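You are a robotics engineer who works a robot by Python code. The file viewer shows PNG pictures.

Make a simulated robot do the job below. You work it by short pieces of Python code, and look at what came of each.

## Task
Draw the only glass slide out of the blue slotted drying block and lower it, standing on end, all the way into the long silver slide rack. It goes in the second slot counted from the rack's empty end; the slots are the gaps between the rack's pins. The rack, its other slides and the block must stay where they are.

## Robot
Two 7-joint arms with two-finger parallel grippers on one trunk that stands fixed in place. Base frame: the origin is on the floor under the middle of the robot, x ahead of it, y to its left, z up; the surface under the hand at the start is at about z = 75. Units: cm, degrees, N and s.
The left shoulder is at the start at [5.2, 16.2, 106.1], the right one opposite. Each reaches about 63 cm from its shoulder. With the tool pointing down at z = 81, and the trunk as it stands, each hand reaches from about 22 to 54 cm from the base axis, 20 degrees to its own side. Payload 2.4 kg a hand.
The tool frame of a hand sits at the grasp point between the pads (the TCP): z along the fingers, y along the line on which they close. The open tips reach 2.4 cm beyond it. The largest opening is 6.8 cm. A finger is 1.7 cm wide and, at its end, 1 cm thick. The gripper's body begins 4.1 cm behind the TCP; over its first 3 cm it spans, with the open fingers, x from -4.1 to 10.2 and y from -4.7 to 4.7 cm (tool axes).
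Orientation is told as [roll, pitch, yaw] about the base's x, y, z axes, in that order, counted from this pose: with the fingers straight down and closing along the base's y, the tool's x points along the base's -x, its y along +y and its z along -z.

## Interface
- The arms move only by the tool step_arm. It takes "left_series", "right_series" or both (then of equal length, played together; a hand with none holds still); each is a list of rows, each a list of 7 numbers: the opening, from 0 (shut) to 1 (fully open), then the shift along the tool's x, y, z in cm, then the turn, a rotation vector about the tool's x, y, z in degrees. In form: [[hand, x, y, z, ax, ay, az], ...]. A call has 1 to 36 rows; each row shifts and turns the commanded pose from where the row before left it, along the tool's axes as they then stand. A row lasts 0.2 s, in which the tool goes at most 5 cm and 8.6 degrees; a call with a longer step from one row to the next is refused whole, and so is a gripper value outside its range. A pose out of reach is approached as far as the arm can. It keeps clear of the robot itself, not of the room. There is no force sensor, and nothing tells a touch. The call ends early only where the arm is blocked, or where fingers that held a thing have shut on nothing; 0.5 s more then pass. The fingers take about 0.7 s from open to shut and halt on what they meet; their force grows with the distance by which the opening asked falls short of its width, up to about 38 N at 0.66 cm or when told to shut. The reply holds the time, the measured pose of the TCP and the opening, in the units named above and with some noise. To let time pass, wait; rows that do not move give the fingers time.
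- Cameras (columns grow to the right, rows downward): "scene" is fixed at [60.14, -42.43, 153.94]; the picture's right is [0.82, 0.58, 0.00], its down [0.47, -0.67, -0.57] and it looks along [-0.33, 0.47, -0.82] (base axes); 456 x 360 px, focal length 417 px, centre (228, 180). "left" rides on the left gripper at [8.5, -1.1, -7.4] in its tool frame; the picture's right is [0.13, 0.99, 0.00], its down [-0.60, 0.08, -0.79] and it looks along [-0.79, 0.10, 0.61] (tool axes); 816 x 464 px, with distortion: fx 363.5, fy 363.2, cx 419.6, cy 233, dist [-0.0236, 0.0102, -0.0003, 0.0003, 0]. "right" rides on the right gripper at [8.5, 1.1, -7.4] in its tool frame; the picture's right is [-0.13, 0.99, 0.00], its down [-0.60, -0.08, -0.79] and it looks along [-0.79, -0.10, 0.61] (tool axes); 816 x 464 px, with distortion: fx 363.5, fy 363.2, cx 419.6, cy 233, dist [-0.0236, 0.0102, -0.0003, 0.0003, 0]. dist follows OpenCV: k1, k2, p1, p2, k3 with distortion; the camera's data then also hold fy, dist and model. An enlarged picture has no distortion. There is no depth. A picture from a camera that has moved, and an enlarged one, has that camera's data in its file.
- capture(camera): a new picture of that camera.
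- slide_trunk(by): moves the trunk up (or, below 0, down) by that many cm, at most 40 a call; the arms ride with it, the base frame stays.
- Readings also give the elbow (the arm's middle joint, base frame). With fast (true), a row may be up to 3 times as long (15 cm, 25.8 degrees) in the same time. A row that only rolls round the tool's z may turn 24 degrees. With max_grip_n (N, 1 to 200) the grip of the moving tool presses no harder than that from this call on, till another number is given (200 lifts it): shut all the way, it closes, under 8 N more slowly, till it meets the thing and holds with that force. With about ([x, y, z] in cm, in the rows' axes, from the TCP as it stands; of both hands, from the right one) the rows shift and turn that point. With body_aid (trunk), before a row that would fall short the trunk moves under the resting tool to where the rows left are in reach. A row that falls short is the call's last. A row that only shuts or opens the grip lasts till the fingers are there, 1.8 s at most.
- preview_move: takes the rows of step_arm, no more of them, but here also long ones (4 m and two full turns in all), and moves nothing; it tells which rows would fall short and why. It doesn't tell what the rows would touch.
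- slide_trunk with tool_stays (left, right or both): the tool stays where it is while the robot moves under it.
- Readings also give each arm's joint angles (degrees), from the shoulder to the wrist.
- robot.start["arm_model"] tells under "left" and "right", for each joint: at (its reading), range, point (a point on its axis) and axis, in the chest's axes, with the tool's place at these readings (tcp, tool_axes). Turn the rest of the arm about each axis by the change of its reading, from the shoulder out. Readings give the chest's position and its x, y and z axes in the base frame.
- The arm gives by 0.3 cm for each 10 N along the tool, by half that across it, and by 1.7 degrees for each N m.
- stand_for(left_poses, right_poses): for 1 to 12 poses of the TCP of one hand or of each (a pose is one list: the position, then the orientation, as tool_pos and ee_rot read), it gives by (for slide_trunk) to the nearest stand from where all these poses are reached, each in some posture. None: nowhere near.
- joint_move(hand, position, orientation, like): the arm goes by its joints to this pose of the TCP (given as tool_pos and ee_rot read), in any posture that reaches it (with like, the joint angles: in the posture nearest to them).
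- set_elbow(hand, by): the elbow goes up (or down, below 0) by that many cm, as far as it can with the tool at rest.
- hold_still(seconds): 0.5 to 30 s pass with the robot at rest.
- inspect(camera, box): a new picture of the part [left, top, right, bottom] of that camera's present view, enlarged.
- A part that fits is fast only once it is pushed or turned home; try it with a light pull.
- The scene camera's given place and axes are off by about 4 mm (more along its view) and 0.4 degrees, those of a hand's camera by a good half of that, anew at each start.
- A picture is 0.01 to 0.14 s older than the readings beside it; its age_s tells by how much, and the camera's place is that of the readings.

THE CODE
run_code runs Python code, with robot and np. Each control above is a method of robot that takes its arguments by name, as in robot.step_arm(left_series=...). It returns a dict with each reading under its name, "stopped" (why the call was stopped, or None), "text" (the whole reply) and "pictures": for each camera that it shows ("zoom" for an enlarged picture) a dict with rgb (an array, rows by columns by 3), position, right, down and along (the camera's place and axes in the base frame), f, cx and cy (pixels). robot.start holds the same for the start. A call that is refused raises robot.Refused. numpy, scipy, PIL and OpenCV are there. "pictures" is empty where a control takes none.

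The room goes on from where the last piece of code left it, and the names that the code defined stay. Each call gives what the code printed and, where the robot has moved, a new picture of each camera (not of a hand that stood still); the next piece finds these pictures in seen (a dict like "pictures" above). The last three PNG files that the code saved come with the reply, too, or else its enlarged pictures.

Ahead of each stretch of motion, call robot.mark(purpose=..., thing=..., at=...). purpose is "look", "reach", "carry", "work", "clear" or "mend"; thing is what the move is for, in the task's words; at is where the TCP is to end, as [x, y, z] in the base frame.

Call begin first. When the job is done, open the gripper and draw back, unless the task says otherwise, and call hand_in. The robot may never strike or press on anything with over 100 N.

Request:
begin()

```text
The code runs in /workdir/runs/start0.
t: 0.0
left_tool_pos: [42.3, 7.63, 101.6]
left_ee_rot: [0.1, 0.1, -0.1]
left_grip_width: 6.79
left_joint angles: [107.3, 23.0, -75.3, 76.4, -85.4, 109.9, -124.7]
left_elbow: [27.58, 23.17, 110.66]
right_tool_pos: [36.14, -23.61, 107.81]
right_ee_rot: [0.1, 0.0, -0.1]
right_grip_width: 6.82
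right_joint angles: [128.6, 54.6, -89.3, 90.1, -70.7, 115.4, -139.9]
right_elbow: [18.88, -34.13, 114.28]
trunk travel left (down, up): [-27.6, 57.4]
chest position: [3.82, -0.21, 106.25]
chest axes: [[0.9909, 0.0001, -0.135], [0.0, 1.0, 0.0011], [0.135, -0.001, 0.9908]]
at 0 s; pictures: scene, right, left
```

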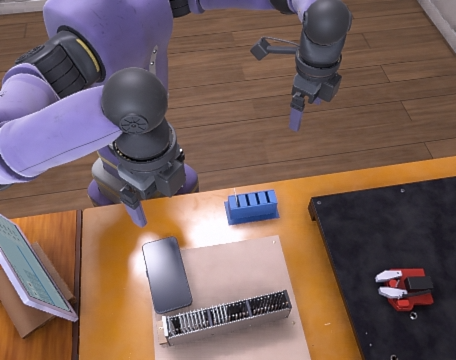

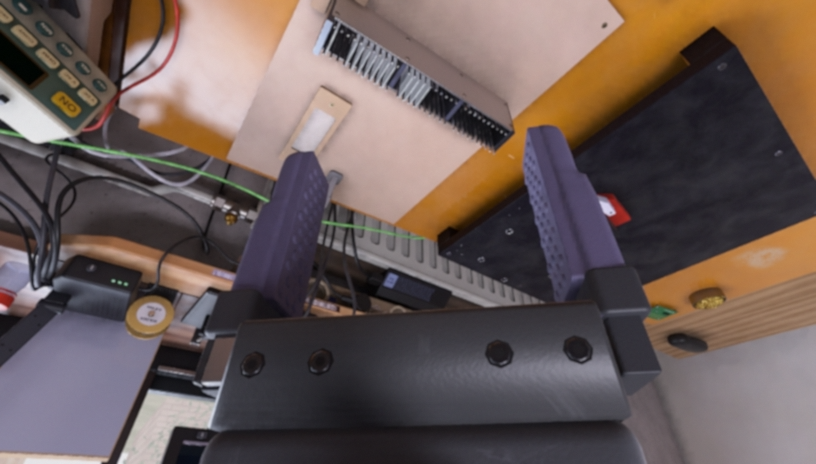

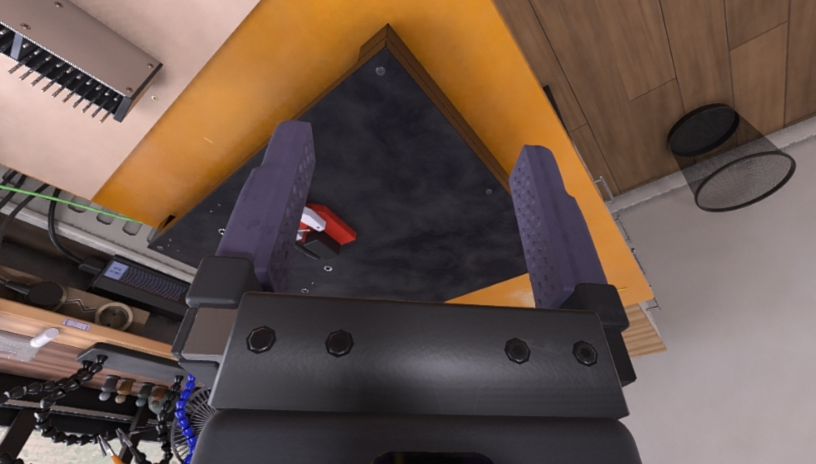

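```python
from PIL import Image
import json
print(robot.start.keys())
for k,v in robot.start['pictures'].items():
    print(k,{a:b for a,b in v.items() if a!='rgb'})
print(robot.start['arm_model'])
z1=robot.inspect(camera='scene',box=[210,170,290,234])
print(z1['text']); print({a:b for a,b in z1['pictures']['zoom'].items() if a!='rgb'}, z1['pictures']['zoom']['rgb'].shape)
z2=robot.inspect(camera='scene',box=[150,250,300,360])
z3=robot.inspect(camera='right',box=[300,0,540,170])
```

```text
dict_keys(['stopped', 'text', 't', 'left_tool_pos', 'left_ee_rot', 'left_grip_width', 'left_joint angles', 'left_elbow', 'right_tool_pos', 'right_ee_rot', 'right_grip_width', 'right_joint angles', 'right_elbow', 'trunk travel left (down, up)', 'chest position', 'chest axes', 'pictures', 'arm_model'])
scene {'position': array([ 60.14, -42.43, 153.94]), 'right': array([0.817 , 0.5767, 0.    ]), 'down': array([ 0.474 , -0.6716, -0.5695]), 'along': array([-0.3284,  0.4652, -0.822 ]), 'f': 417.3, 'cx': 228.0, 'cy': 180.0, 'age_s': 0.082}
right {'position': array([ 27.41, -22.57, 115.19]), 'right': array([0.1308, 0.9914, 0.0019]), 'down': array([ 0.6045, -0.0812,  0.7925]), 'along': array([ 0.7858, -0.1025, -0.6099]), 'f': 363.5, 'cx': 419.6, 'cy': 233.0, 'fy': 363.2, 'dist': array([-0.0236,  0.0102, -0.0003,  0.0003,  0.    ]), 'model': 'radial', 'age_s': 0.046}
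left {'position': array([ 33.87,   6.52, 109.06]), 'right': array([-0.1279,  0.9918,  0.0017]), 'down': array([0.6049, 0.0766, 0.7926]), 'along': array([ 0.786 ,  0.1023, -0.6098]), 'f': 363.5, 'cx': 419.6, 'cy': 233.0, 'fy': 363.2, 'dist': array([-0.0236,  0.0102, -0.0003,  0.0003,  0.    ]), 'model': 'radial', 'age_s': 0.047}
{'left': {'at': [107.31, 23.02, -75.31, 76.39, -85.4, 109.94, -124.68], 'range': [[-66.0, 170.0], [-23.0, 147.0], [-147.0, 147.0], [2.0, 144.0], [-164.0, 164.0], [-115.0, 115.0], [-172.0, 172.0]], 'point': [[1.4, 10.22, -0.03], [1.4, 16.34, -0.04], [7.7, 19.14, 1.96], [23.13, 23.36, 7.56], [28.59, 19.45, 10.96], [35.83, 7.84, 17.16], [36.6, 7.84, 11.71]], 'axis': [[-0.0001, -1.0, 0.001], [-0.303, 0.001, 0.953], [-0.8772, -0.3912, -0.2784], [0.3875, -0.2344, -0.8915], [-0.482, 0.7729, -0.4128], [0.8144, 0.569, 0.1144], [-0.1395, 0.0007, 0.9902]], 'slides': [False, False, False, False, False, False, False], 'tcp': [38.14, 7.83, 0.72], 'tool_axes': [[-0.9902, 0.0, -0.1395], [0.0001, 1.0, -0.0006], [0.1395, -0.0007, -0.9902]]}, 'right': {'at': [128.56, 54.56, -89.25, 90.06, -70.73, 115.4, -139.95], 'range': [[-66.0, 170.0], [-23.0, 147.0], [-147.0, 147.0], [2.0, 144.0], [-164.0, 164.0], [-115.0, 115.0], [-172.0, 172.0]], 'point': [[1.4, -10.0, -0.01], [1.4, -16.11, -0.01], [4.64, -21.96, 2.61], [13.83, -34.07, 10.09], [19.44, -32.1, 14.72], [28.83, -23.37, 22.54], [29.59, -23.38, 17.09]], 'axis': [[-0.0001, -1.0, 0.001], [0.6277, -0.0009, -0.7785], [0.4513, -0.8144, 0.3648], [-0.6359, -0.0067, 0.7717], [0.6256, 0.5811, 0.5205], [-0.6364, 0.766, -0.0903], [0.1392, -0.001, -0.9903]], 'slides': [False, False, False, False, False, False, False], 'tcp': [31.14, -23.39, 6.1], 'tool_axes': [[-0.9903, 0.0009, -0.1392], [0.001, 1.0, -0.0009], [0.1392, -0.001,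 -0.9903]]}}
5.62 times; it has an f, cx and cy of its own
{'position': array([ 60.14, -42.43, 153.94]), 'right': array([0.817 , 0.5767, 0.    ]), 'down': array([ 0.474 , -0.6716, -0.5695]), 'along': array([-0.3284,  0.4652, -0.822 ]), 'f': 2347.2, 'cx': 104.2, 'cy': 56.2, 'age_s': 0.082} (360, 456, 3)
at 0 s; pictures: 002_zoom.png, 003_zoom.png, 004_zoom.png
```

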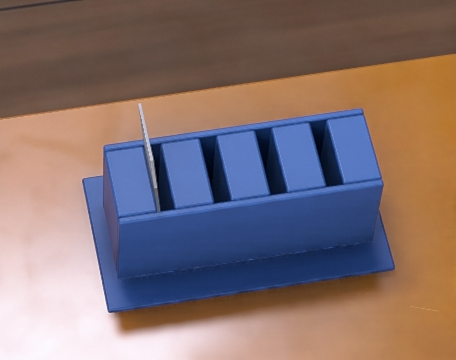

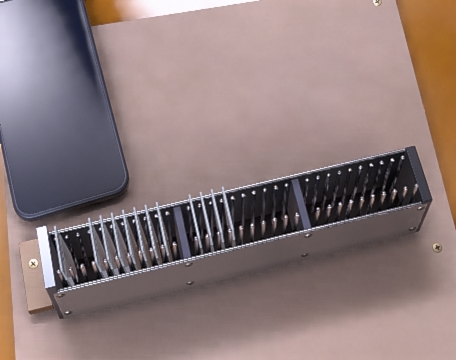

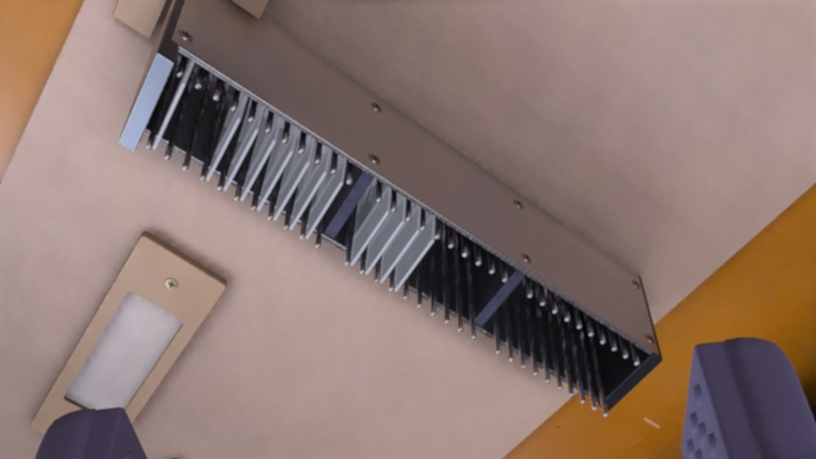

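```python
import cv2
from scipy.spatial.transform import Rotation as Rot
from scipy.optimize import least_squares
P={}
P['s_block']=z1['pictures']['zoom'];P['s_rack']=z2['pictures']['zoom'];P['r_rack']=z3['pictures']['zoom']
def zoom(name,cam,box):
    z=robot.inspect(camera=cam,box=box); P[name]=z['pictures']['zoom']; print(name,z['text'],P[name]['rgb'].shape,P[name]['f'],P[name]['cx'],P[name]['cy']); return P[name]
def show(name,s=2,box=None,out=None):
    im=P[name]['rgb'] if isinstance(name,str) else name
    im=np.asarray(im).astype(np.uint8)
    if box: im=im[box[1]:box[3],box[0]:box[2]]
    im=cv2.resize(im,None,fx=s,fy=s,interpolation=cv2.INTER_CUBIC)
    Image.fromarray(im).save(out or (name+'.png'))
zoom('s_end','scene',[235,275,307,332]);show('s_end',2.5)
zoom('r_end','right',[425,80,561,157]);show('r_end',1.5)
zoom('l_end','left',[20,45,180,136]);show('l_end',1.5)
```

```text
s_end 6.32 times; it has an f, cx and cy of its own (360, 456, 3) 2635.4 -43.6 -600.0
r_end 5.89 times; it has an f, cx and cy of its own (459, 816, 3) 2141.2 -26.9 907.5
l_end 4.95 times; it has an f, cx and cy of its own (459, 816, 3) 1800.1 2010.9 944.0
at 0 s; pictures: s_end.png, r_end.png, l_end.png
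```

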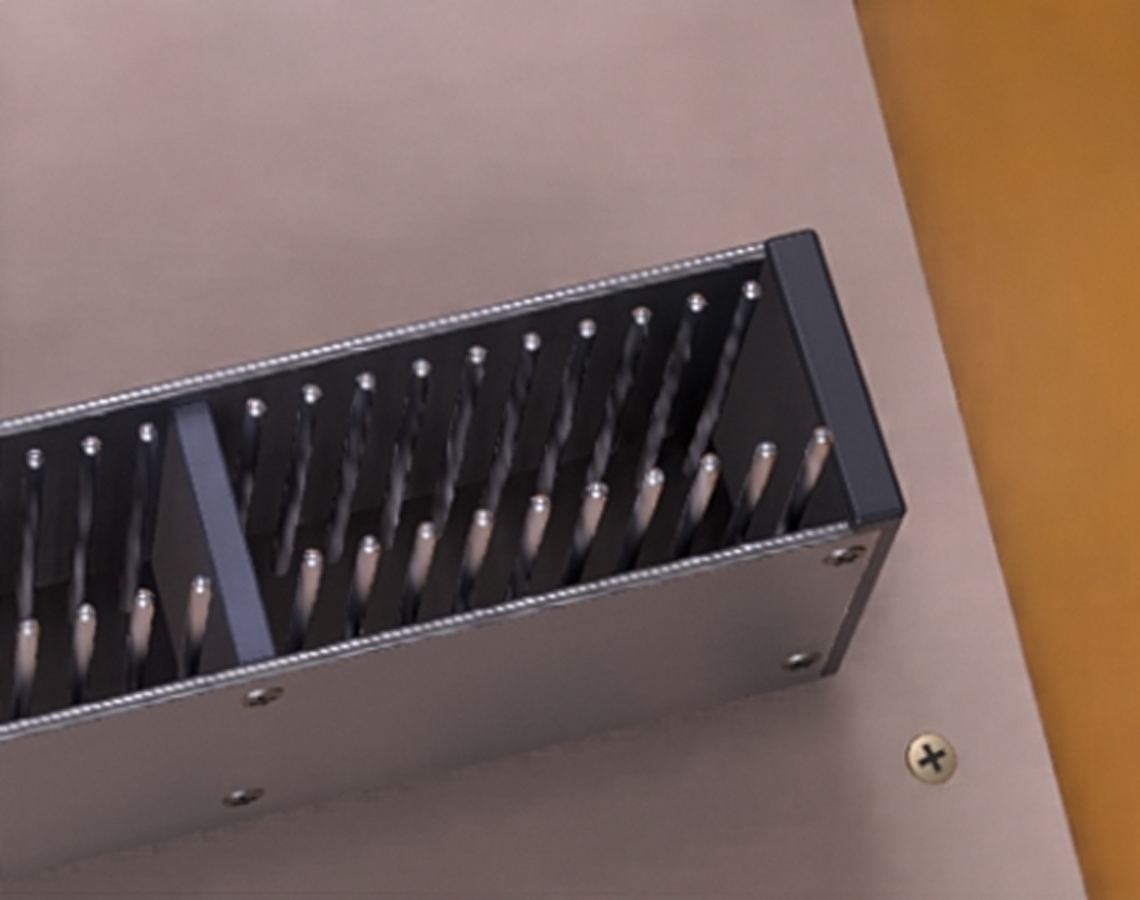

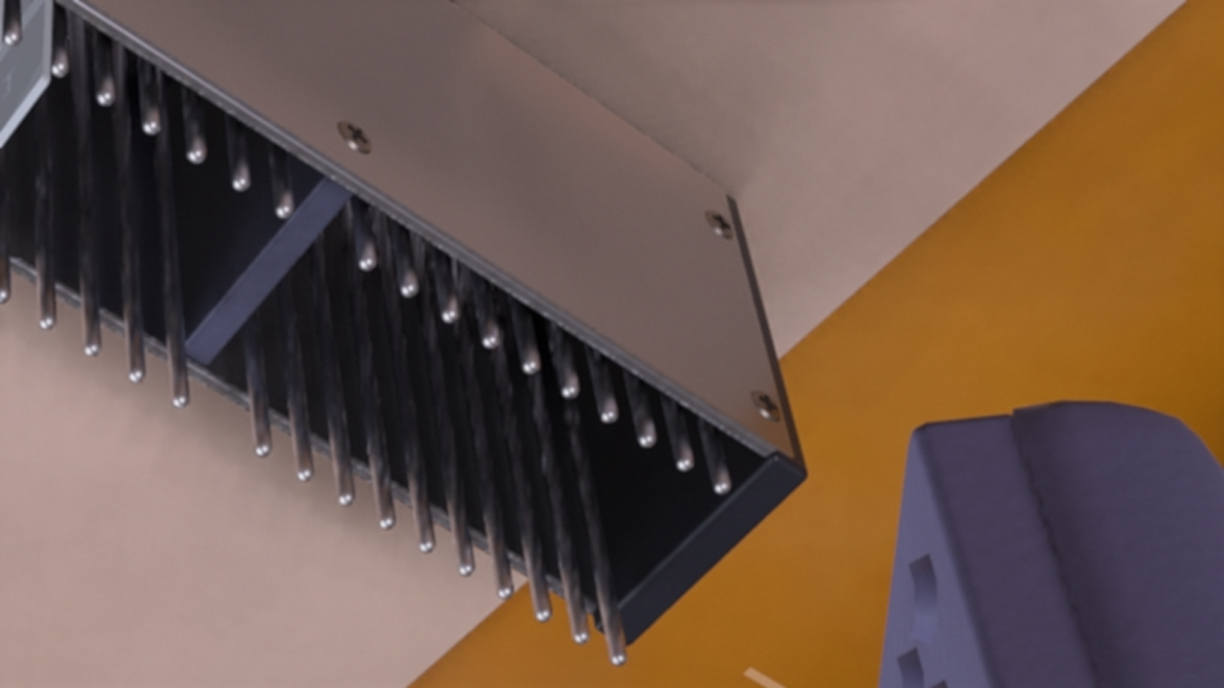

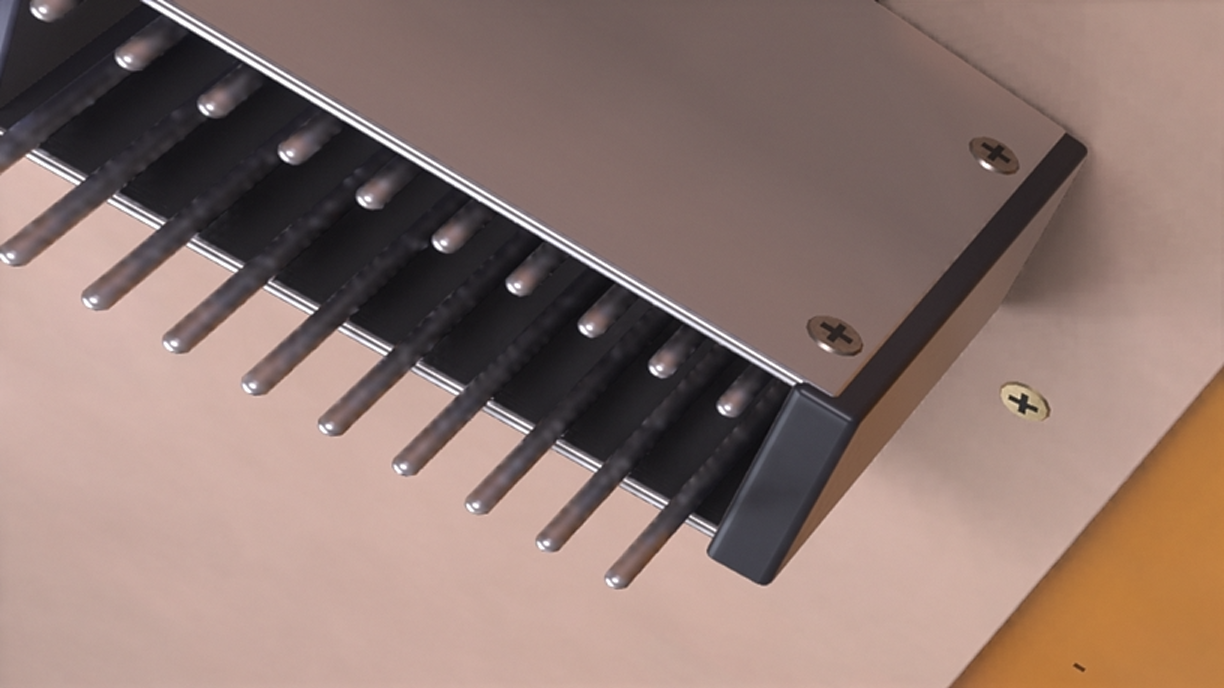

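```python
def ray(p,u,v):
    if 'dist' in p and p.get('dist') is not None:
        K=np.array([[p['f'],0,p['cx']],[0,p.get('fy',p['f']),p['cy']],[0,0,1.]])
        x,y=cv2.undistortPoints(np.array([[[u,v]]],float),K,np.array(p['dist']))[0,0]
    else:
        x=(u-p['cx'])/p['f'];y=(v-p['cy'])/p['f']
    d=np.array(p['along'])+x*np.array(p['right'])+y*np.array(p['down'])
    return np.array(p['position'],float),d/np.linalg.norm(d)
def proj(p,X):
    X=np.atleast_2d(X)-p['position']
    c=np.stack([X@p['right'],X@p['down'],X@p['along']],1)
    x=c[:,0]/c[:,2];y=c[:,1]/c[:,2]
    if 'dist' in p and p.get('dist') is not None:
        k1,k2,p1,p2,k3=p['dist'];r2=x*x+y*y;s=1+k1*r2+k2*r2*r2
        x,y=x*s+2*p1*x*y+p2*(r2+2*x*x),y*s+p1*(r2+2*y*y)+2*p2*x*y
    return np.stack([p['cx']+p['f']*x,p['cy']+p.get('fy',p['f'])*y],1)
def tri(rs):
    A=np.zeros((3,3));b=np.zeros(3)
    for o,d in rs:
        M=np.eye(3)-np.outer(d,d);A+=M;b+=M@o
    X=np.linalg.solve(A,b)
    return X,[np.linalg.norm(np.cross(X-o,d)) for o,d in rs]
def onz(r,z):
    o,d=r;return o+d*(z-o[2])/d[2]
def uv(p,s): return ((p[0]+.5)/s-.5,(p[1]+.5)/s-.5)
sA=[(751,290),(696,303),(641,316),(586,329),(531,342),(476,355),(421,368),(365,381),(310,394),(255,408)]
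sB=[(822,437),(766,451),(710,464),(654,477),(597,491),(540,504),(484,517),(427,531),(370,545),(313,558)]
rA=[(722,485),(684,462),(647,438),(609,413),(570,389),(530,365),(490,340),(450,314),(409,288),(367,262)]
rB=[(618,657),(580,635),(543,613),(505,590),(466,567),(426,544),(387,521),(346,497),(305,473),(263,449)]
lA=[(730,405),(661,365),(591,325),(519,284),(446,241),(370,197),(292,152),(211,105),(129,58),(45,9)]
lB=[(617,577),(548,540),(477,503),(405,464),(331,424),(254,383),(176,341),(95,298),(12,254)]
np.set_printoptions(precision=3,suppress=True)
for nm,s,r,l in (('A',sA,rA,lA),('B',sB,rB,lB)):
    for i in range(9):
        rs=[ray(P['s_end'],*uv(s[i],2.5)),ray(P['r_end'],*uv(r[i],1.5)),ray(P['l_end'],*uv(l[i],1.5))]
        X,e=tri(rs);X2,e2=tri(rs[1:]);print(nm,i,X,np.array(e),X2,np.array(e2))
show('s_block',2.5)
zoom('s_full','scene',[150,295,222,352]);show('s_full',2.5)
zoom('r_full','right',[305,5,441,82]);show('r_full',1.5)
```

```text
A 0 [ 53.442 -16.215  82.254] [0.148 0.173 0.181] [ 53.735 -16.329  81.943] [0.061 0.061]
A 1 [ 53.023 -16.699  82.259] [0.151 0.175 0.183] [ 53.316 -16.818  81.942] [0.058 0.058]
A 2 [ 52.604 -17.173  82.264] [0.152 0.168 0.189] [ 52.891 -17.29   81.953] [0.063 0.063]
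A 3 [ 52.184 -17.648  82.266] [0.152 0.166 0.196] [ 52.466 -17.767  81.959] [0.073 0.073]
A 4 [ 51.769 -18.124  82.265] [0.157 0.166 0.199] [ 52.054 -18.248  81.951] [0.07 0.07]
A 5 [ 51.353 -18.604  82.27 ] [0.161 0.169 0.201] [ 51.64  -18.735  81.949] [0.066 0.066]
A 6 [ 50.937 -19.08   82.275] [0.162 0.168 0.203] [ 51.221 -19.216  81.952] [0.067 0.067]
A 7 [ 50.512 -19.556  82.28 ] [0.162 0.161 0.204] [ 50.788 -19.69   81.964] [0.069 0.069]
A 8 [ 50.097 -20.03   82.283] [0.163 0.161 0.209] [ 50.37  -20.168  81.967] [0.073 0.073]
B 0 [ 55.013 -17.597  83.422] [0.14  0.168 0.174] [ 55.313 -17.718  83.131] [0.055 0.055]
B 1 [ 54.598 -18.078  83.419] [0.141 0.169 0.176] [ 54.896 -18.206  83.125] [0.057 0.057]
B 2 [ 54.179 -18.55   83.433] [0.141 0.165 0.179] [ 54.469 -18.677  83.144] [0.061 0.061]
B 3 [ 53.759 -19.02   83.432] [0.141 0.165 0.181] [ 54.046 -19.152  83.143] [0.064 0.064]
B 4 [ 53.341 -19.498  83.429] [0.144 0.162 0.186] [ 53.627 -19.632  83.138] [0.065 0.065]
B 5 [ 52.919 -19.977  83.437] [0.148 0.166 0.19 ] [ 53.207 -20.119  83.139] [0.066 0.066]
B 6 [ 52.503 -20.444  83.444] [0.147 0.162 0.188] [ 52.784 -20.586  83.15 ] [0.063 0.063]
B 7 [ 52.085 -20.924  83.446] [0.148 0.161 0.192] [ 52.364 -21.071  83.151] [0.067 0.067]
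B 8 [ 51.67  -21.401  83.45 ] [0.148 0.157 0.195] [ 51.944 -21.548  83.157] [0.069 0.069]
s_full 6.32 times; it has an f, cx and cy of its own (360, 456, 3) 2635.4 493.3 -726.3
r_full 5.84 times; it has an f, cx and cy of its own (459, 816, 3) 2123.0 683.0 1344.5
at 0 s; pictures: s_block.png, s_full.png, r_full.png
```

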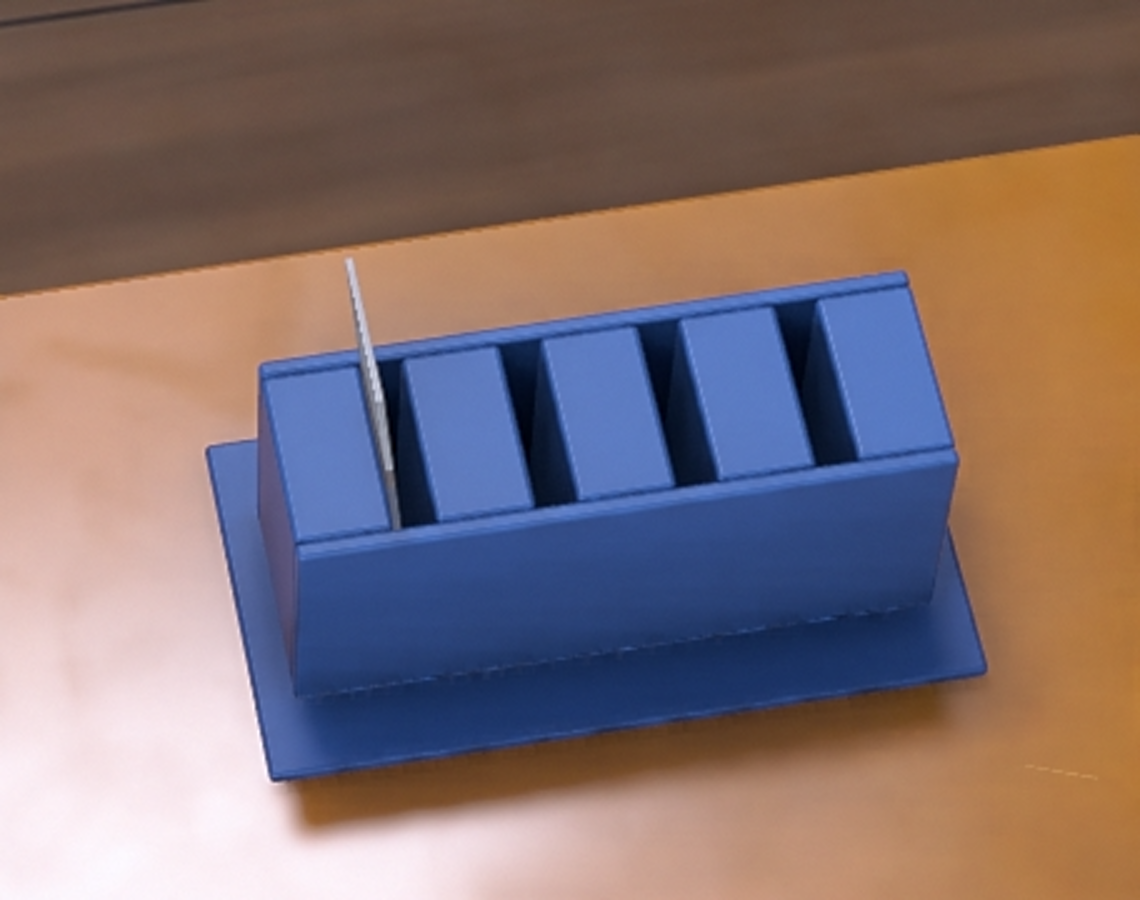

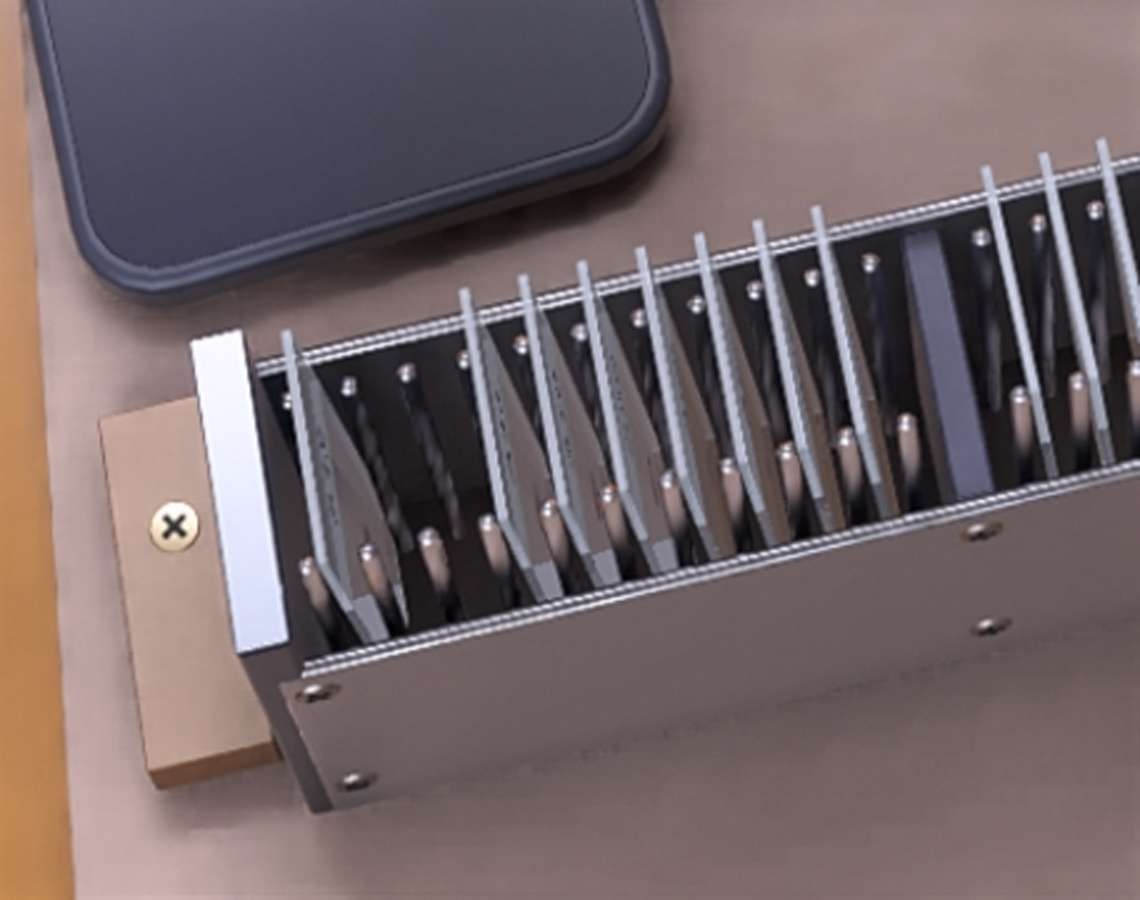

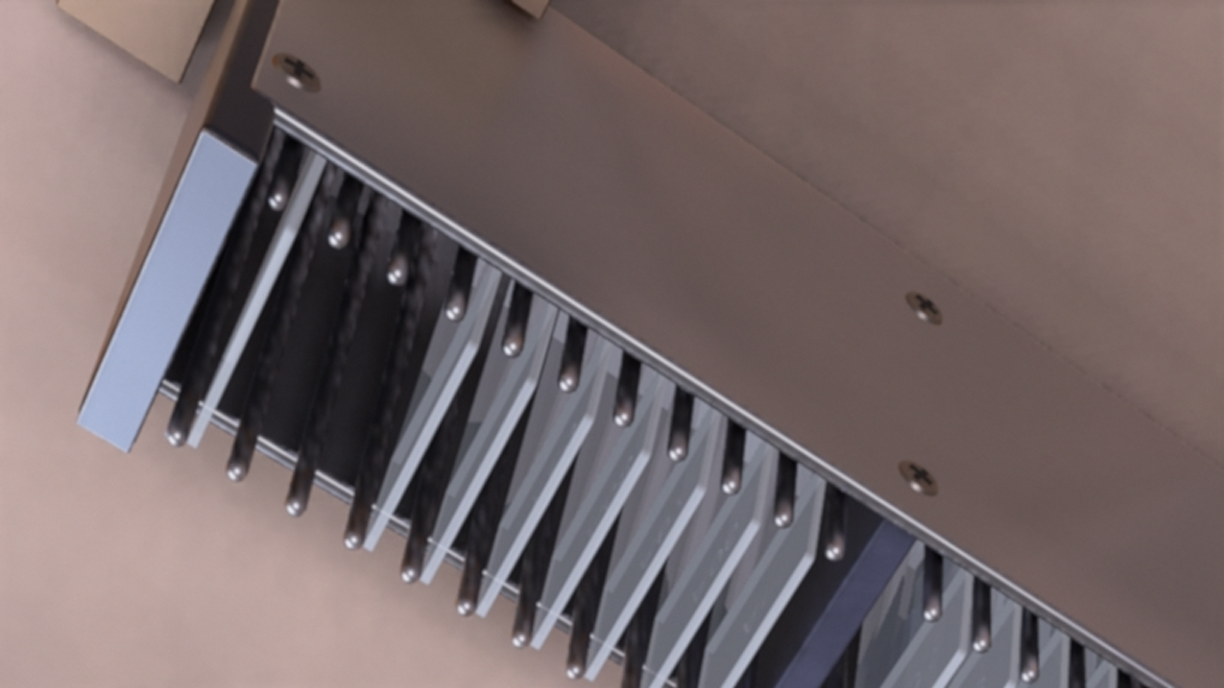

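```python
def T2(*obs):
    X,e=tri([ray(P[n],*uv(p,s)) for n,p,s in obs]);return X,np.array(e)
print('slide2 near',T2(('s_full',(464,291),2.5),('r_full',(474,343),1.5)))
print('slide2 far',T2(('s_full',(505,531),2.5),('r_full',(369,548),1.5)))
print('slide8 near',T2(('s_full',(816,208),2.5),('r_full',(811,555),1.5)))
print('pinA',T2(('s_full',(406,373),2.5),('r_full',(397,276),1.5)))
print('pinB',T2(('s_full',(428,538),2.5),('r_full',(295,506),1.5)))
print('pinA last',T2(('s_full',(871,263),2.5),('r_full',(835,551),1.5)))
print('endwall',T2(('s_full',(192,342),2.5),('r_full',(204,129),1.5)),T2(('s_full',(238,653),2.5),('r_full',(79,424),1.5)))
print('dark end near outer',T2(('s_end',(815,230),2.5),('r_end',(806,474),1.5),('l_end',(855,417),1.5)))
print('dark end near inner',T2(('s_end',(766,241),2.5),('r_end',(777,453),1.5),('l_end',(800,385),1.5)))
print('dark end far outer',T2(('s_end',(905,511),2.5),('l_end',(768,585),1.5)))
print('dark end far inner',T2(('s_end',(857,523),2.5),('l_end',(707,552),1.5)))
print('screw',T2(('s_end',(931,758),2.5),('l_end',(1024,402),1.5)))
print('bottom corner',T2(('r_end',(735,198),1.5),('l_end',(1087,148),1.5)))
for z in (75,75.3):
    print(z,[onz(ray(P['s_block'],*uv(p,2.5)),z) for p in [(207,447),(272,778),(987,670),(297,695),(932,603)]])
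for z in (79,79.5,80,80.5):
    print(z,[onz(ray(P['s_block'],*uv(p,2.5)),z) for p in [(261,365),(299,546),(957,450),(905,271)]])
for z in (82.5,83,83.5):
    print(z,[onz(ray(P['s_block'],*uv(p,2.5)),z) for p in [(349,259),(379,400),(390,470)]])
zoom('s_slide','scene',[222,183,258,212]);show('s_slide',2.5)
```

```text
slide2 near (array([ 41.077, -29.641,  83.71 ]), array([0.023, 0.023]))
slide2 far (array([ 42.968, -31.291,  83.564]), array([0.004, 0.004]))
slide8 near (array([ 43.585, -26.796,  83.692]), array([0.041, 0.041]))
pinA (array([ 40.827, -30.472,  82.612]), array([0.015, 0.015]))
pinB (array([ 42.387, -31.845,  83.713]), array([0.019, 0.019]))
pinA last (array([ 44.162, -26.683,  82.557]), array([0.05, 0.05]))
endwall (array([ 38.989, -31.667,  83.439]), array([0.014, 0.014])) (array([ 41.447, -33.817,  83.401]), array([0.002, 0.002]))
dark end near outer (array([ 53.63 , -15.129,  81.991]), array([0.14 , 0.179, 0.162]))
dark end near inner (array([ 53.261, -15.53 ,  81.996]), array([0.141, 0.161, 0.183]))
dark end far outer (array([ 56.053, -17.146,  82.044]), array([0.138, 0.138]))
dark end far inner (array([ 55.672, -17.585,  82.059]), array([0.114, 0.114]))
screw (array([ 57.409, -17.399,  76.133]), array([0.138, 0.138]))
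bottom corner (array([ 53.893, -15.244,  75.686]), array([0.097, 0.097]))
75 [array([31.29 , -3.049, 75.   ]), array([35.535, -7.294, 75.   ]), array([43.45 ,  0.597, 75.   ]), array([35.018, -5.893, 75.   ]), array([42.134,  1.126, 75.   ])]
75.3 [array([31.4  , -3.199, 75.3  ]), array([35.629, -7.427, 75.3  ]), array([43.513,  0.434, 75.3  ]), array([35.114, -6.032, 75.3  ]), array([42.203,  0.96 , 75.3  ])]
79 [array([32.573, -3.387, 79.   ]), array([34.868, -5.661, 79.   ]), array([41.968,  1.396, 79.   ]), array([39.641,  3.689, 79.   ])]
79.5 [array([32.757, -3.648, 79.5  ]), array([35.037, -5.906, 79.5  ]), array([42.089,  1.104, 79.5  ]), array([39.778,  3.381, 79.5  ])]
80 [array([32.941, -3.908, 80.   ]), array([35.205, -6.152, 80.   ]), array([42.21 ,  0.811, 80.   ]), array([39.915,  3.073, 80.   ])]
80.5 [array([33.125, -4.169, 80.5  ]), array([35.374, -6.397, 80.5  ]), array([42.332,  0.519, 80.5  ]), array([40.052,  2.766, 80.5  ])]
82.5 [array([33.853, -2.97 , 82.5  ]), array([35.59, -4.72, 82.5 ]), array([36.387, -5.599, 82.5  ])]
83 [array([34.037, -3.246, 83.   ]), array([35.762, -4.983, 83.   ]), array([36.553, -5.857, 83.   ])]
83.5 [array([34.221, -3.522, 83.5  ]), array([35.934, -5.247, 83.5  ]), array([36.719, -6.115, 83.5  ])]
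s_slide 12.41 times; it has an f, cx and cy of its own (360, 456, 3) 5180.0 79.0 -37.2
at 0 s; pictures: s_slide.png
```

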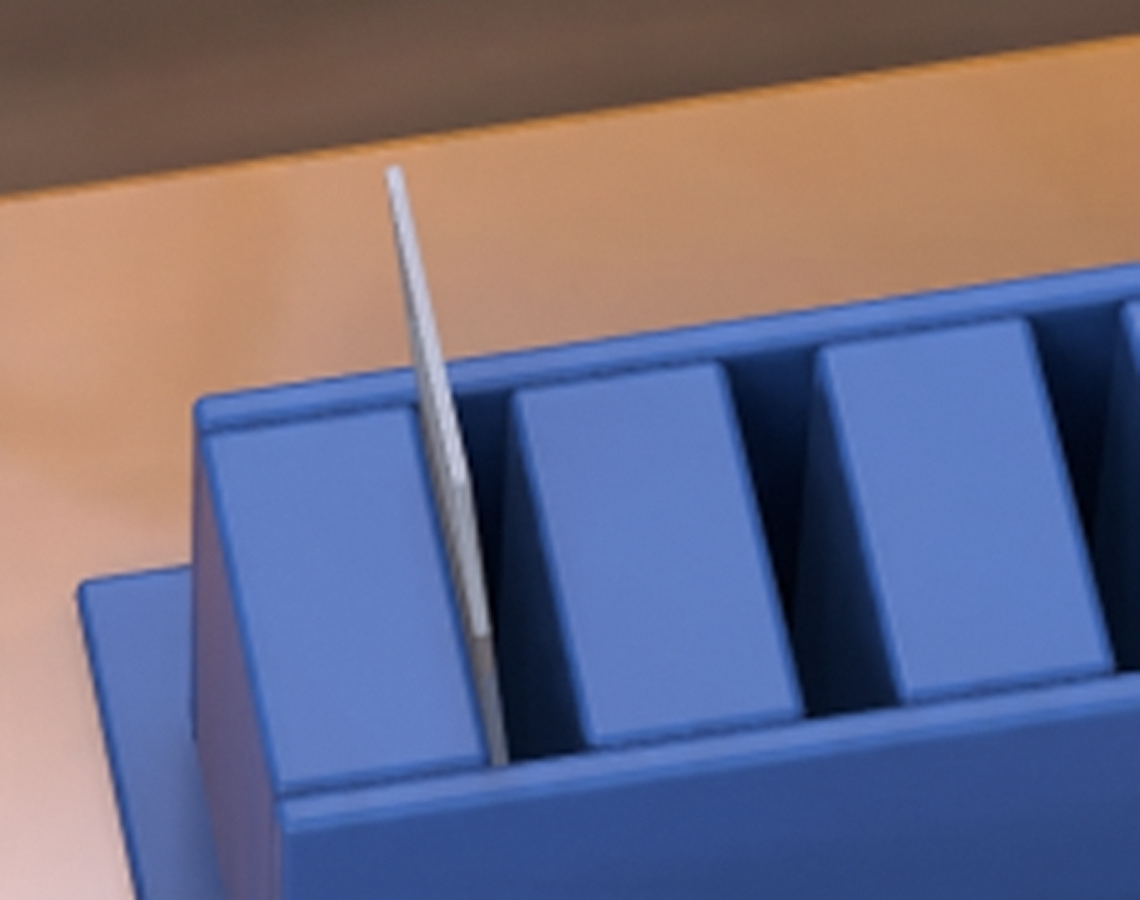

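```python
zoom('r_fL0','right',[230,135,390,226]);show('r_fL0',1.5)
zoom('r_fR0','right',[480,115,640,206]);show('r_fR0',1.5)
zoom('s_rf','scene',[100,175,172,232]);show('s_rf',2)
print(robot.stand_for(right_poses=[[34.7,-3.9,84.3,0,0,-45],[34.7,-3.9,92,0,0,-45],[53.6,-17.5,93.5,0,0,-41.2],[53.6,-17.5,84.5,0,0,-41.2]])['text'])
```

```text
r_fL0 5.01 times; it has an f, cx and cy of its own (459, 816, 3) 1819.9 960.1 494.2
r_fR0 4.99 times; it has an f, cx and cy of its own (459, 816, 3) 1813.3 -297.3 593.6
s_rf 6.32 times; it has an f, cx and cy of its own (360, 456, 3) 2635.4 809.1 31.6
by: None
at 0 s; pictures: scene, r_fL0.png, r_fR0.png, s_rf.png
```

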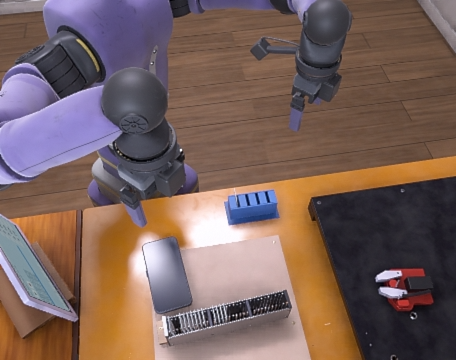

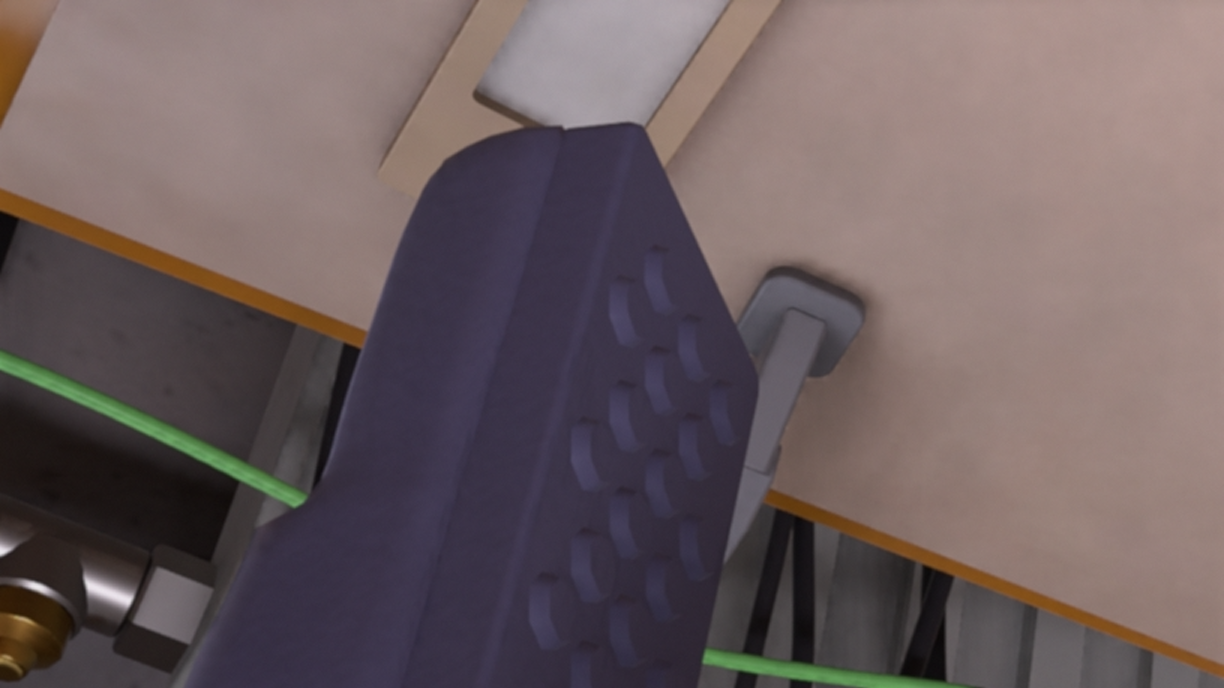

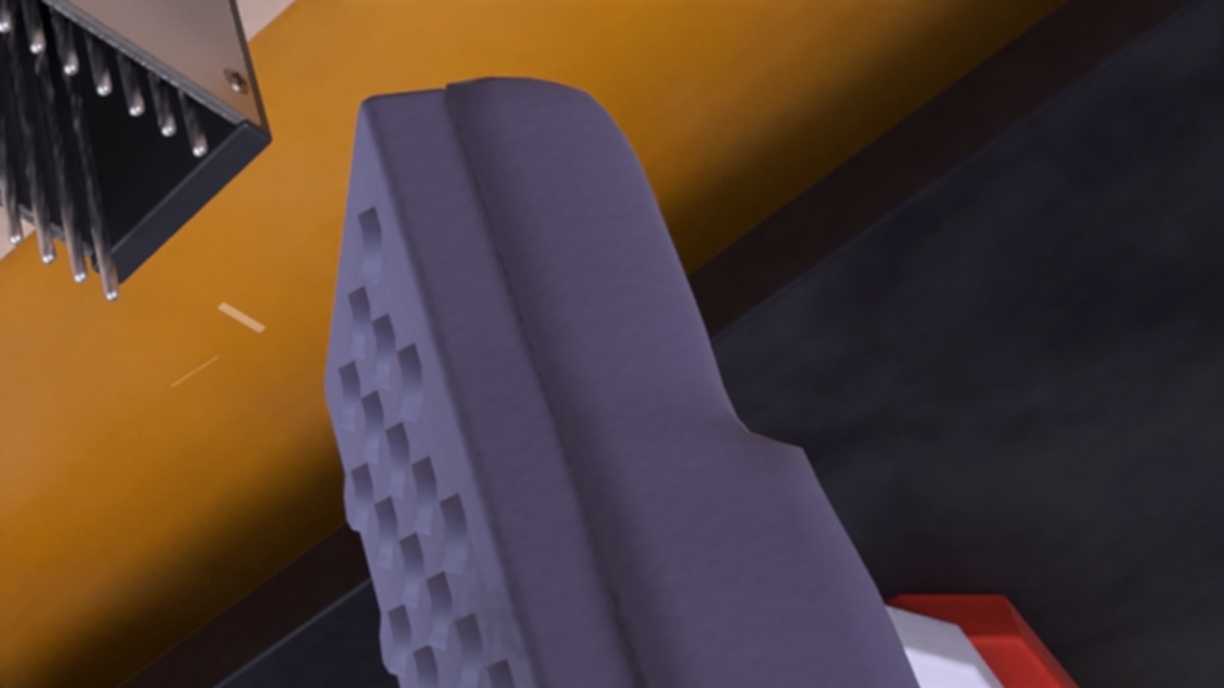

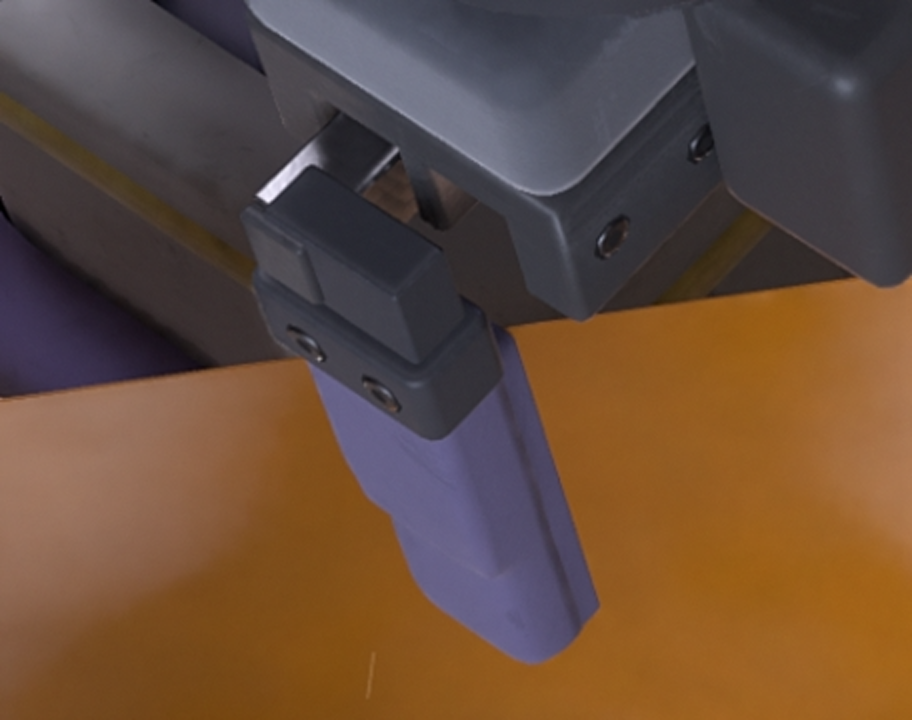

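```python
R0=np.diag([-1.,1,-1])
def Rof(rpy): return Rot.from_euler('xyz',rpy,degrees=True).as_matrix()@R0
def rpyof(R): return Rot.from_matrix(R@R0).as_euler('xyz',degrees=True)
am=robot.start['arm_model']['right']
def fk(q,rd=robot.start,full=False):
    R=np.eye(3);t=np.zeros(3);pts=[]
    for i in range(7):
        a=np.array(am['axis'][i]);a/=np.linalg.norm(a);p=np.array(am['point'][i])
        pts.append(R@p+t)
        Ri=Rot.from_rotvec(a*np.radians(q[i]-am['at'][i])).as_matrix()
        t=R@(p-Ri@p)+t;R=R@Ri
    C=np.array(rd['chest axes']).T;c=np.array(rd['chest position'])
    pos=C@(R@np.array(am['tcp'])+t)+c;RR=C@R@np.array(am['tool_axes']).T
    if full: return pos,RR,[C@p+c for p in pts]
    return pos,RR
print(fk(am['at'],full=True))
rng=np.array(am['range'])
def ik(pos,R,q0,rd=robot.start):
    def f(q):
        p,RR=fk(q,rd);return np.r_[p-pos,Rot.from_matrix(RR@R.T).as_rotvec()*30,(q-q0)*1e-4]
    s=least_squares(f,np.clip(q0,rng[:,0]+.1,rng[:,1]-.1),bounds=(rng[:,0],rng[:,1]))
    return s.x,np.linalg.norm(s.fun[:6])
for pitch in (0,-10,-20,-25,-30,-40):
    q=np.array(am['at'])
    for pos,yaw in (([34.7,-3.9,84.3],-45),([34.7,-3.9,91],-45),([53.2,-17.1,93.5],-41.2),([53.2,-17.1,84.5],-41.2)):
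        q,e=ik(np.array(pos),Rof([0,pitch,yaw]),q)
        r=robot.stand_for(right_poses=[pos+[0,pitch,yaw]])
        print(pitch,pos,q.round(0),round(e,2),r['text'])
print(Rof([0,-20,-45]))
```

```text
(array([ 35.5  , -23.603, 108.064]), array([[-1.   ,  0.001,  0.004],
       [ 0.001,  1.   ,  0.   ],
       [-0.004,  0.   , -1.   ]]), [array([  5.206, -10.21 , 106.04 ]), array([  5.206, -16.32 , 106.033]), array([  8.77 , -22.172, 108.185]), array([ 18.886, -34.289, 114.343]), array([ 25.07 , -32.323, 118.175]), array([ 35.431, -23.6  , 124.665]), array([ 35.448, -23.604, 119.162])])
0 [34.7, -3.9, 84.3] [ 93.  27. -97. 104. -96.  82. -57.] 0.0 by: 0.0
0 [34.7, -3.9, 91] [101.  27. -91. 106. -87.  90. -57.] 0.0 by: 0.0
0 [53.2, -17.1, 93.5] [ 104.    7. -110.   13.  -70.   91. -133.] 1.64 by: None
0 [53.2, -17.1, 84.5] [  95.    6. -122.   13.  -59.   79. -134.] 1.71 by: None
-10 [34.7, -3.9, 84.3] [  92.   23.  -96.  107. -105.   90.  -50.] 0.0 by: 0.0
-10 [34.7, -3.9, 91] [100.  24. -90. 109. -95.  97. -51.] 0.0 by: 0.0
-10 [53.2, -17.1, 93.5] [ 102.   11.  -91.   26.  -96.   89. -124.] 0.0 by: None
-10 [53.2, -17.1, 84.5] [  91.   10.  -92.   23.  -98.   78. -124.] 0.0 by: None
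-20 [34.7, -3.9, 84.3] [  91.   19.  -97.  109. -113.   98.  -44.] 0.0 by: 0.0
-20 [34.7, -3.9, 91] [  98.   20.  -90.  111. -103.  105.  -46.] 0.0 by: 0.0
-20 [53.2, -17.1, 93.5] [ 102.   20.  -91.   50. -106.   87. -109.] 0.0 by: 0.0
-20 [53.2, -17.1, 84.5] [  91.   19.  -94.   47. -110.   75. -106.] 0.0 by: -10.0
-25 [34.7, -3.9, 84.3] [  90.   17.  -98.  110. -117.  102.  -42.] 0.0 by: 0.0
-25 [34.7, -3.9, 91] [  98.   18.  -90.  112. -107.  109.  -43.] 0.0 by: 0.0
-25 [53.2, -17.1, 93.5] [ 102.   22.  -92.   57. -111.   86. -104.] 0.0 by: 0.0
-25 [53.2, -17.1, 84.5] [  91.   21.  -95.   54. -116.   75. -100.] 0.0 by: -10.0
-30 [34.7, -3.9, 84.3] [  89.   15.  -99.  110. -121.  106.  -40.] 0.0 by: 0.0
-30 [34.7, -3.9, 91] [  97.   16.  -91.  113. -111.  113.  -42.] 0.0 by: 0.0
-30 [53.2, -17.1, 93.5] [ 101.   24.  -93.   63. -116.   86.  -99.] 0.0 by: 0.0
-30 [53.2, -17.1, 84.5] [  91.   22.  -96.   59. -121.   75.  -94.] 0.0 by: -10.0
-40 [34.7, -3.9, 84.3] [  87.   10. -102.  109. -127.  113.  -37.] 0.0 by: 0.0
-40 [34.7, -3.9, 91] [ 100.   11.  -98.  113. -113.  115.  -36.] 0.0 by: 0.0
-40 [53.2, -17.1, 93.5] [ 105.   25. -103.   71. -121.   83.  -88.] 0.0 by: -10.0
-40 [53.2, -17.1, 84.5] [  94.   22. -107.   66. -128.   74.  -82.] 0.0 by: -20.0
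[[-0.664  0.707  0.242]
 [ 0.664  0.707 -0.242]
 [-0.342  0.    -0.94 ]]
at 0 s; pictures: scene
```

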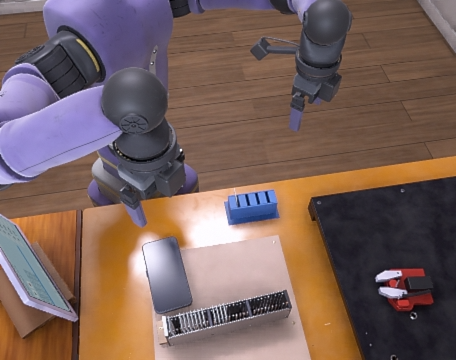

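```python
cur_p=np.array(robot.start['right_tool_pos'],float);cur_R=Rof(robot.start['right_ee_rot'])
def rows_from(poses,p0,Ra):
    rows=[];p=np.array(p0,float);R=Ra.copy()
    for g,pn,Rn in poses:
        d=R.T@(np.array(pn)-p);w=Rot.from_matrix(R.T@Rn).as_rotvec(degrees=True)
        rows.append([float(g)]+d.tolist()+w.tolist());p=np.array(pn,float);R=Rn
    return rows
for pitch in (-12,-15,-18,-20,-22,-25):
    ps=[([34.2,-3.4,90],-45),([34.2,-3.4,84.2],-45),([34.2,-3.4,93],-45),([53.0,-16.9,93],-41.2),([53.0,-16.9,88],-41.2),([53.0,-16.9,84.3],-41.2)]
    r=robot.preview_move(right_series=rows_from([(0.4,p,Rof([0,pitch,y])) for p,y in ps],cur_p,cur_R))
    print(pitch,r['text'])
    print(robot.stand_for(right_poses=[p+[0,pitch,y] for p,y in ps])['text'])
```

```text
-12 every row is in reach
by: None
-15 every row is in reach
by: None
-18 every row is in reach
by: None
-20 every row is in reach
by: -10.0
-22 every row is in reach
by: -10.0
-25 every row is in reach
by: -10.0
at 0 s; pictures: scene
```

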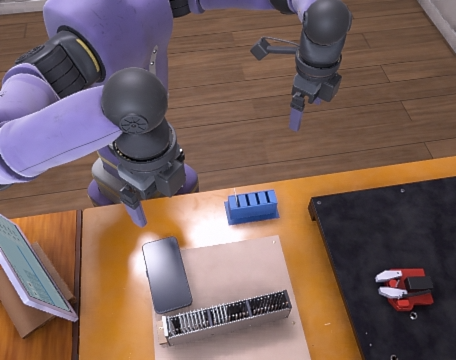

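```python
def toolray(p,u,v,tp,tR):
    o,d=ray(p,u,v);return tR.T@(o-tp),tR.T@d
for nm,pt,x in (('r_fL0',(640,124),.85),('r_fL0',(757,375),-.85),('r_fR0',(364,100),.85),('r_fR0',(325,385),-.85)):
    o,d=toolray(P[nm],*uv(pt,1.5),cur_p,cur_R)
    print(nm,o,'x',o+d*(x-o[0])/d[0],'z',o+d*(2.4-o[2])/d[2])
for n in ('r_fL0','r_end','r_rack'): print(P[n]['position'],P[n]['right'],P[n]['along'])
zoom('r_mid','right',[360,55,460,111]);show('r_mid',1.5)
zoom('s_mid','scene',[195,297,251,341]);show('s_mid',2.5)
zoom('l_mid','left',[0,0,140,80]);show('l_mid',1.5)
```

```text
r_fL0 [ 8.732  1.038 -7.378] x [ 0.85  -3.799  2.795] z [ 1.156 -3.611  2.4  ]
r_fL0 [ 8.732  1.038 -7.378] x [-0.85  -3.805  2.827] z [-0.45  -3.603  2.4  ]
r_fR0 [ 8.732  1.038 -7.378] x [0.85  3.661 2.83 ] z [1.182 3.551 2.4  ]
r_fR0 [ 8.732  1.038 -7.378] x [-0.85   3.648  2.836] z [-0.441  3.536  2.4  ]
[ 27.41 -22.57 115.19] [0.131 0.991 0.002] [ 0.786 -0.102 -0.61 ]
[ 27.41 -22.57 115.19] [0.131 0.991 0.002] [ 0.786 -0.102 -0.61 ]
[ 27.41 -22.57 115.19] [0.131 0.991 0.002] [ 0.786 -0.102 -0.61 ]
r_mid 8.09 times; it has an f, cx and cy of its own (459, 816, 3) 2942.5 486.3 1449.6
s_mid 8.14 times; it has an f, cx and cy of its own (360, 456, 3) 3397.8 268.7 -951.9
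l_mid 5.64 times; it has an f, cx and cy of its own (459, 816, 3) 2050.7 2406.0 1332.9
at 0 s; pictures: r_mid.png, s_mid.png, l_mid.png
```

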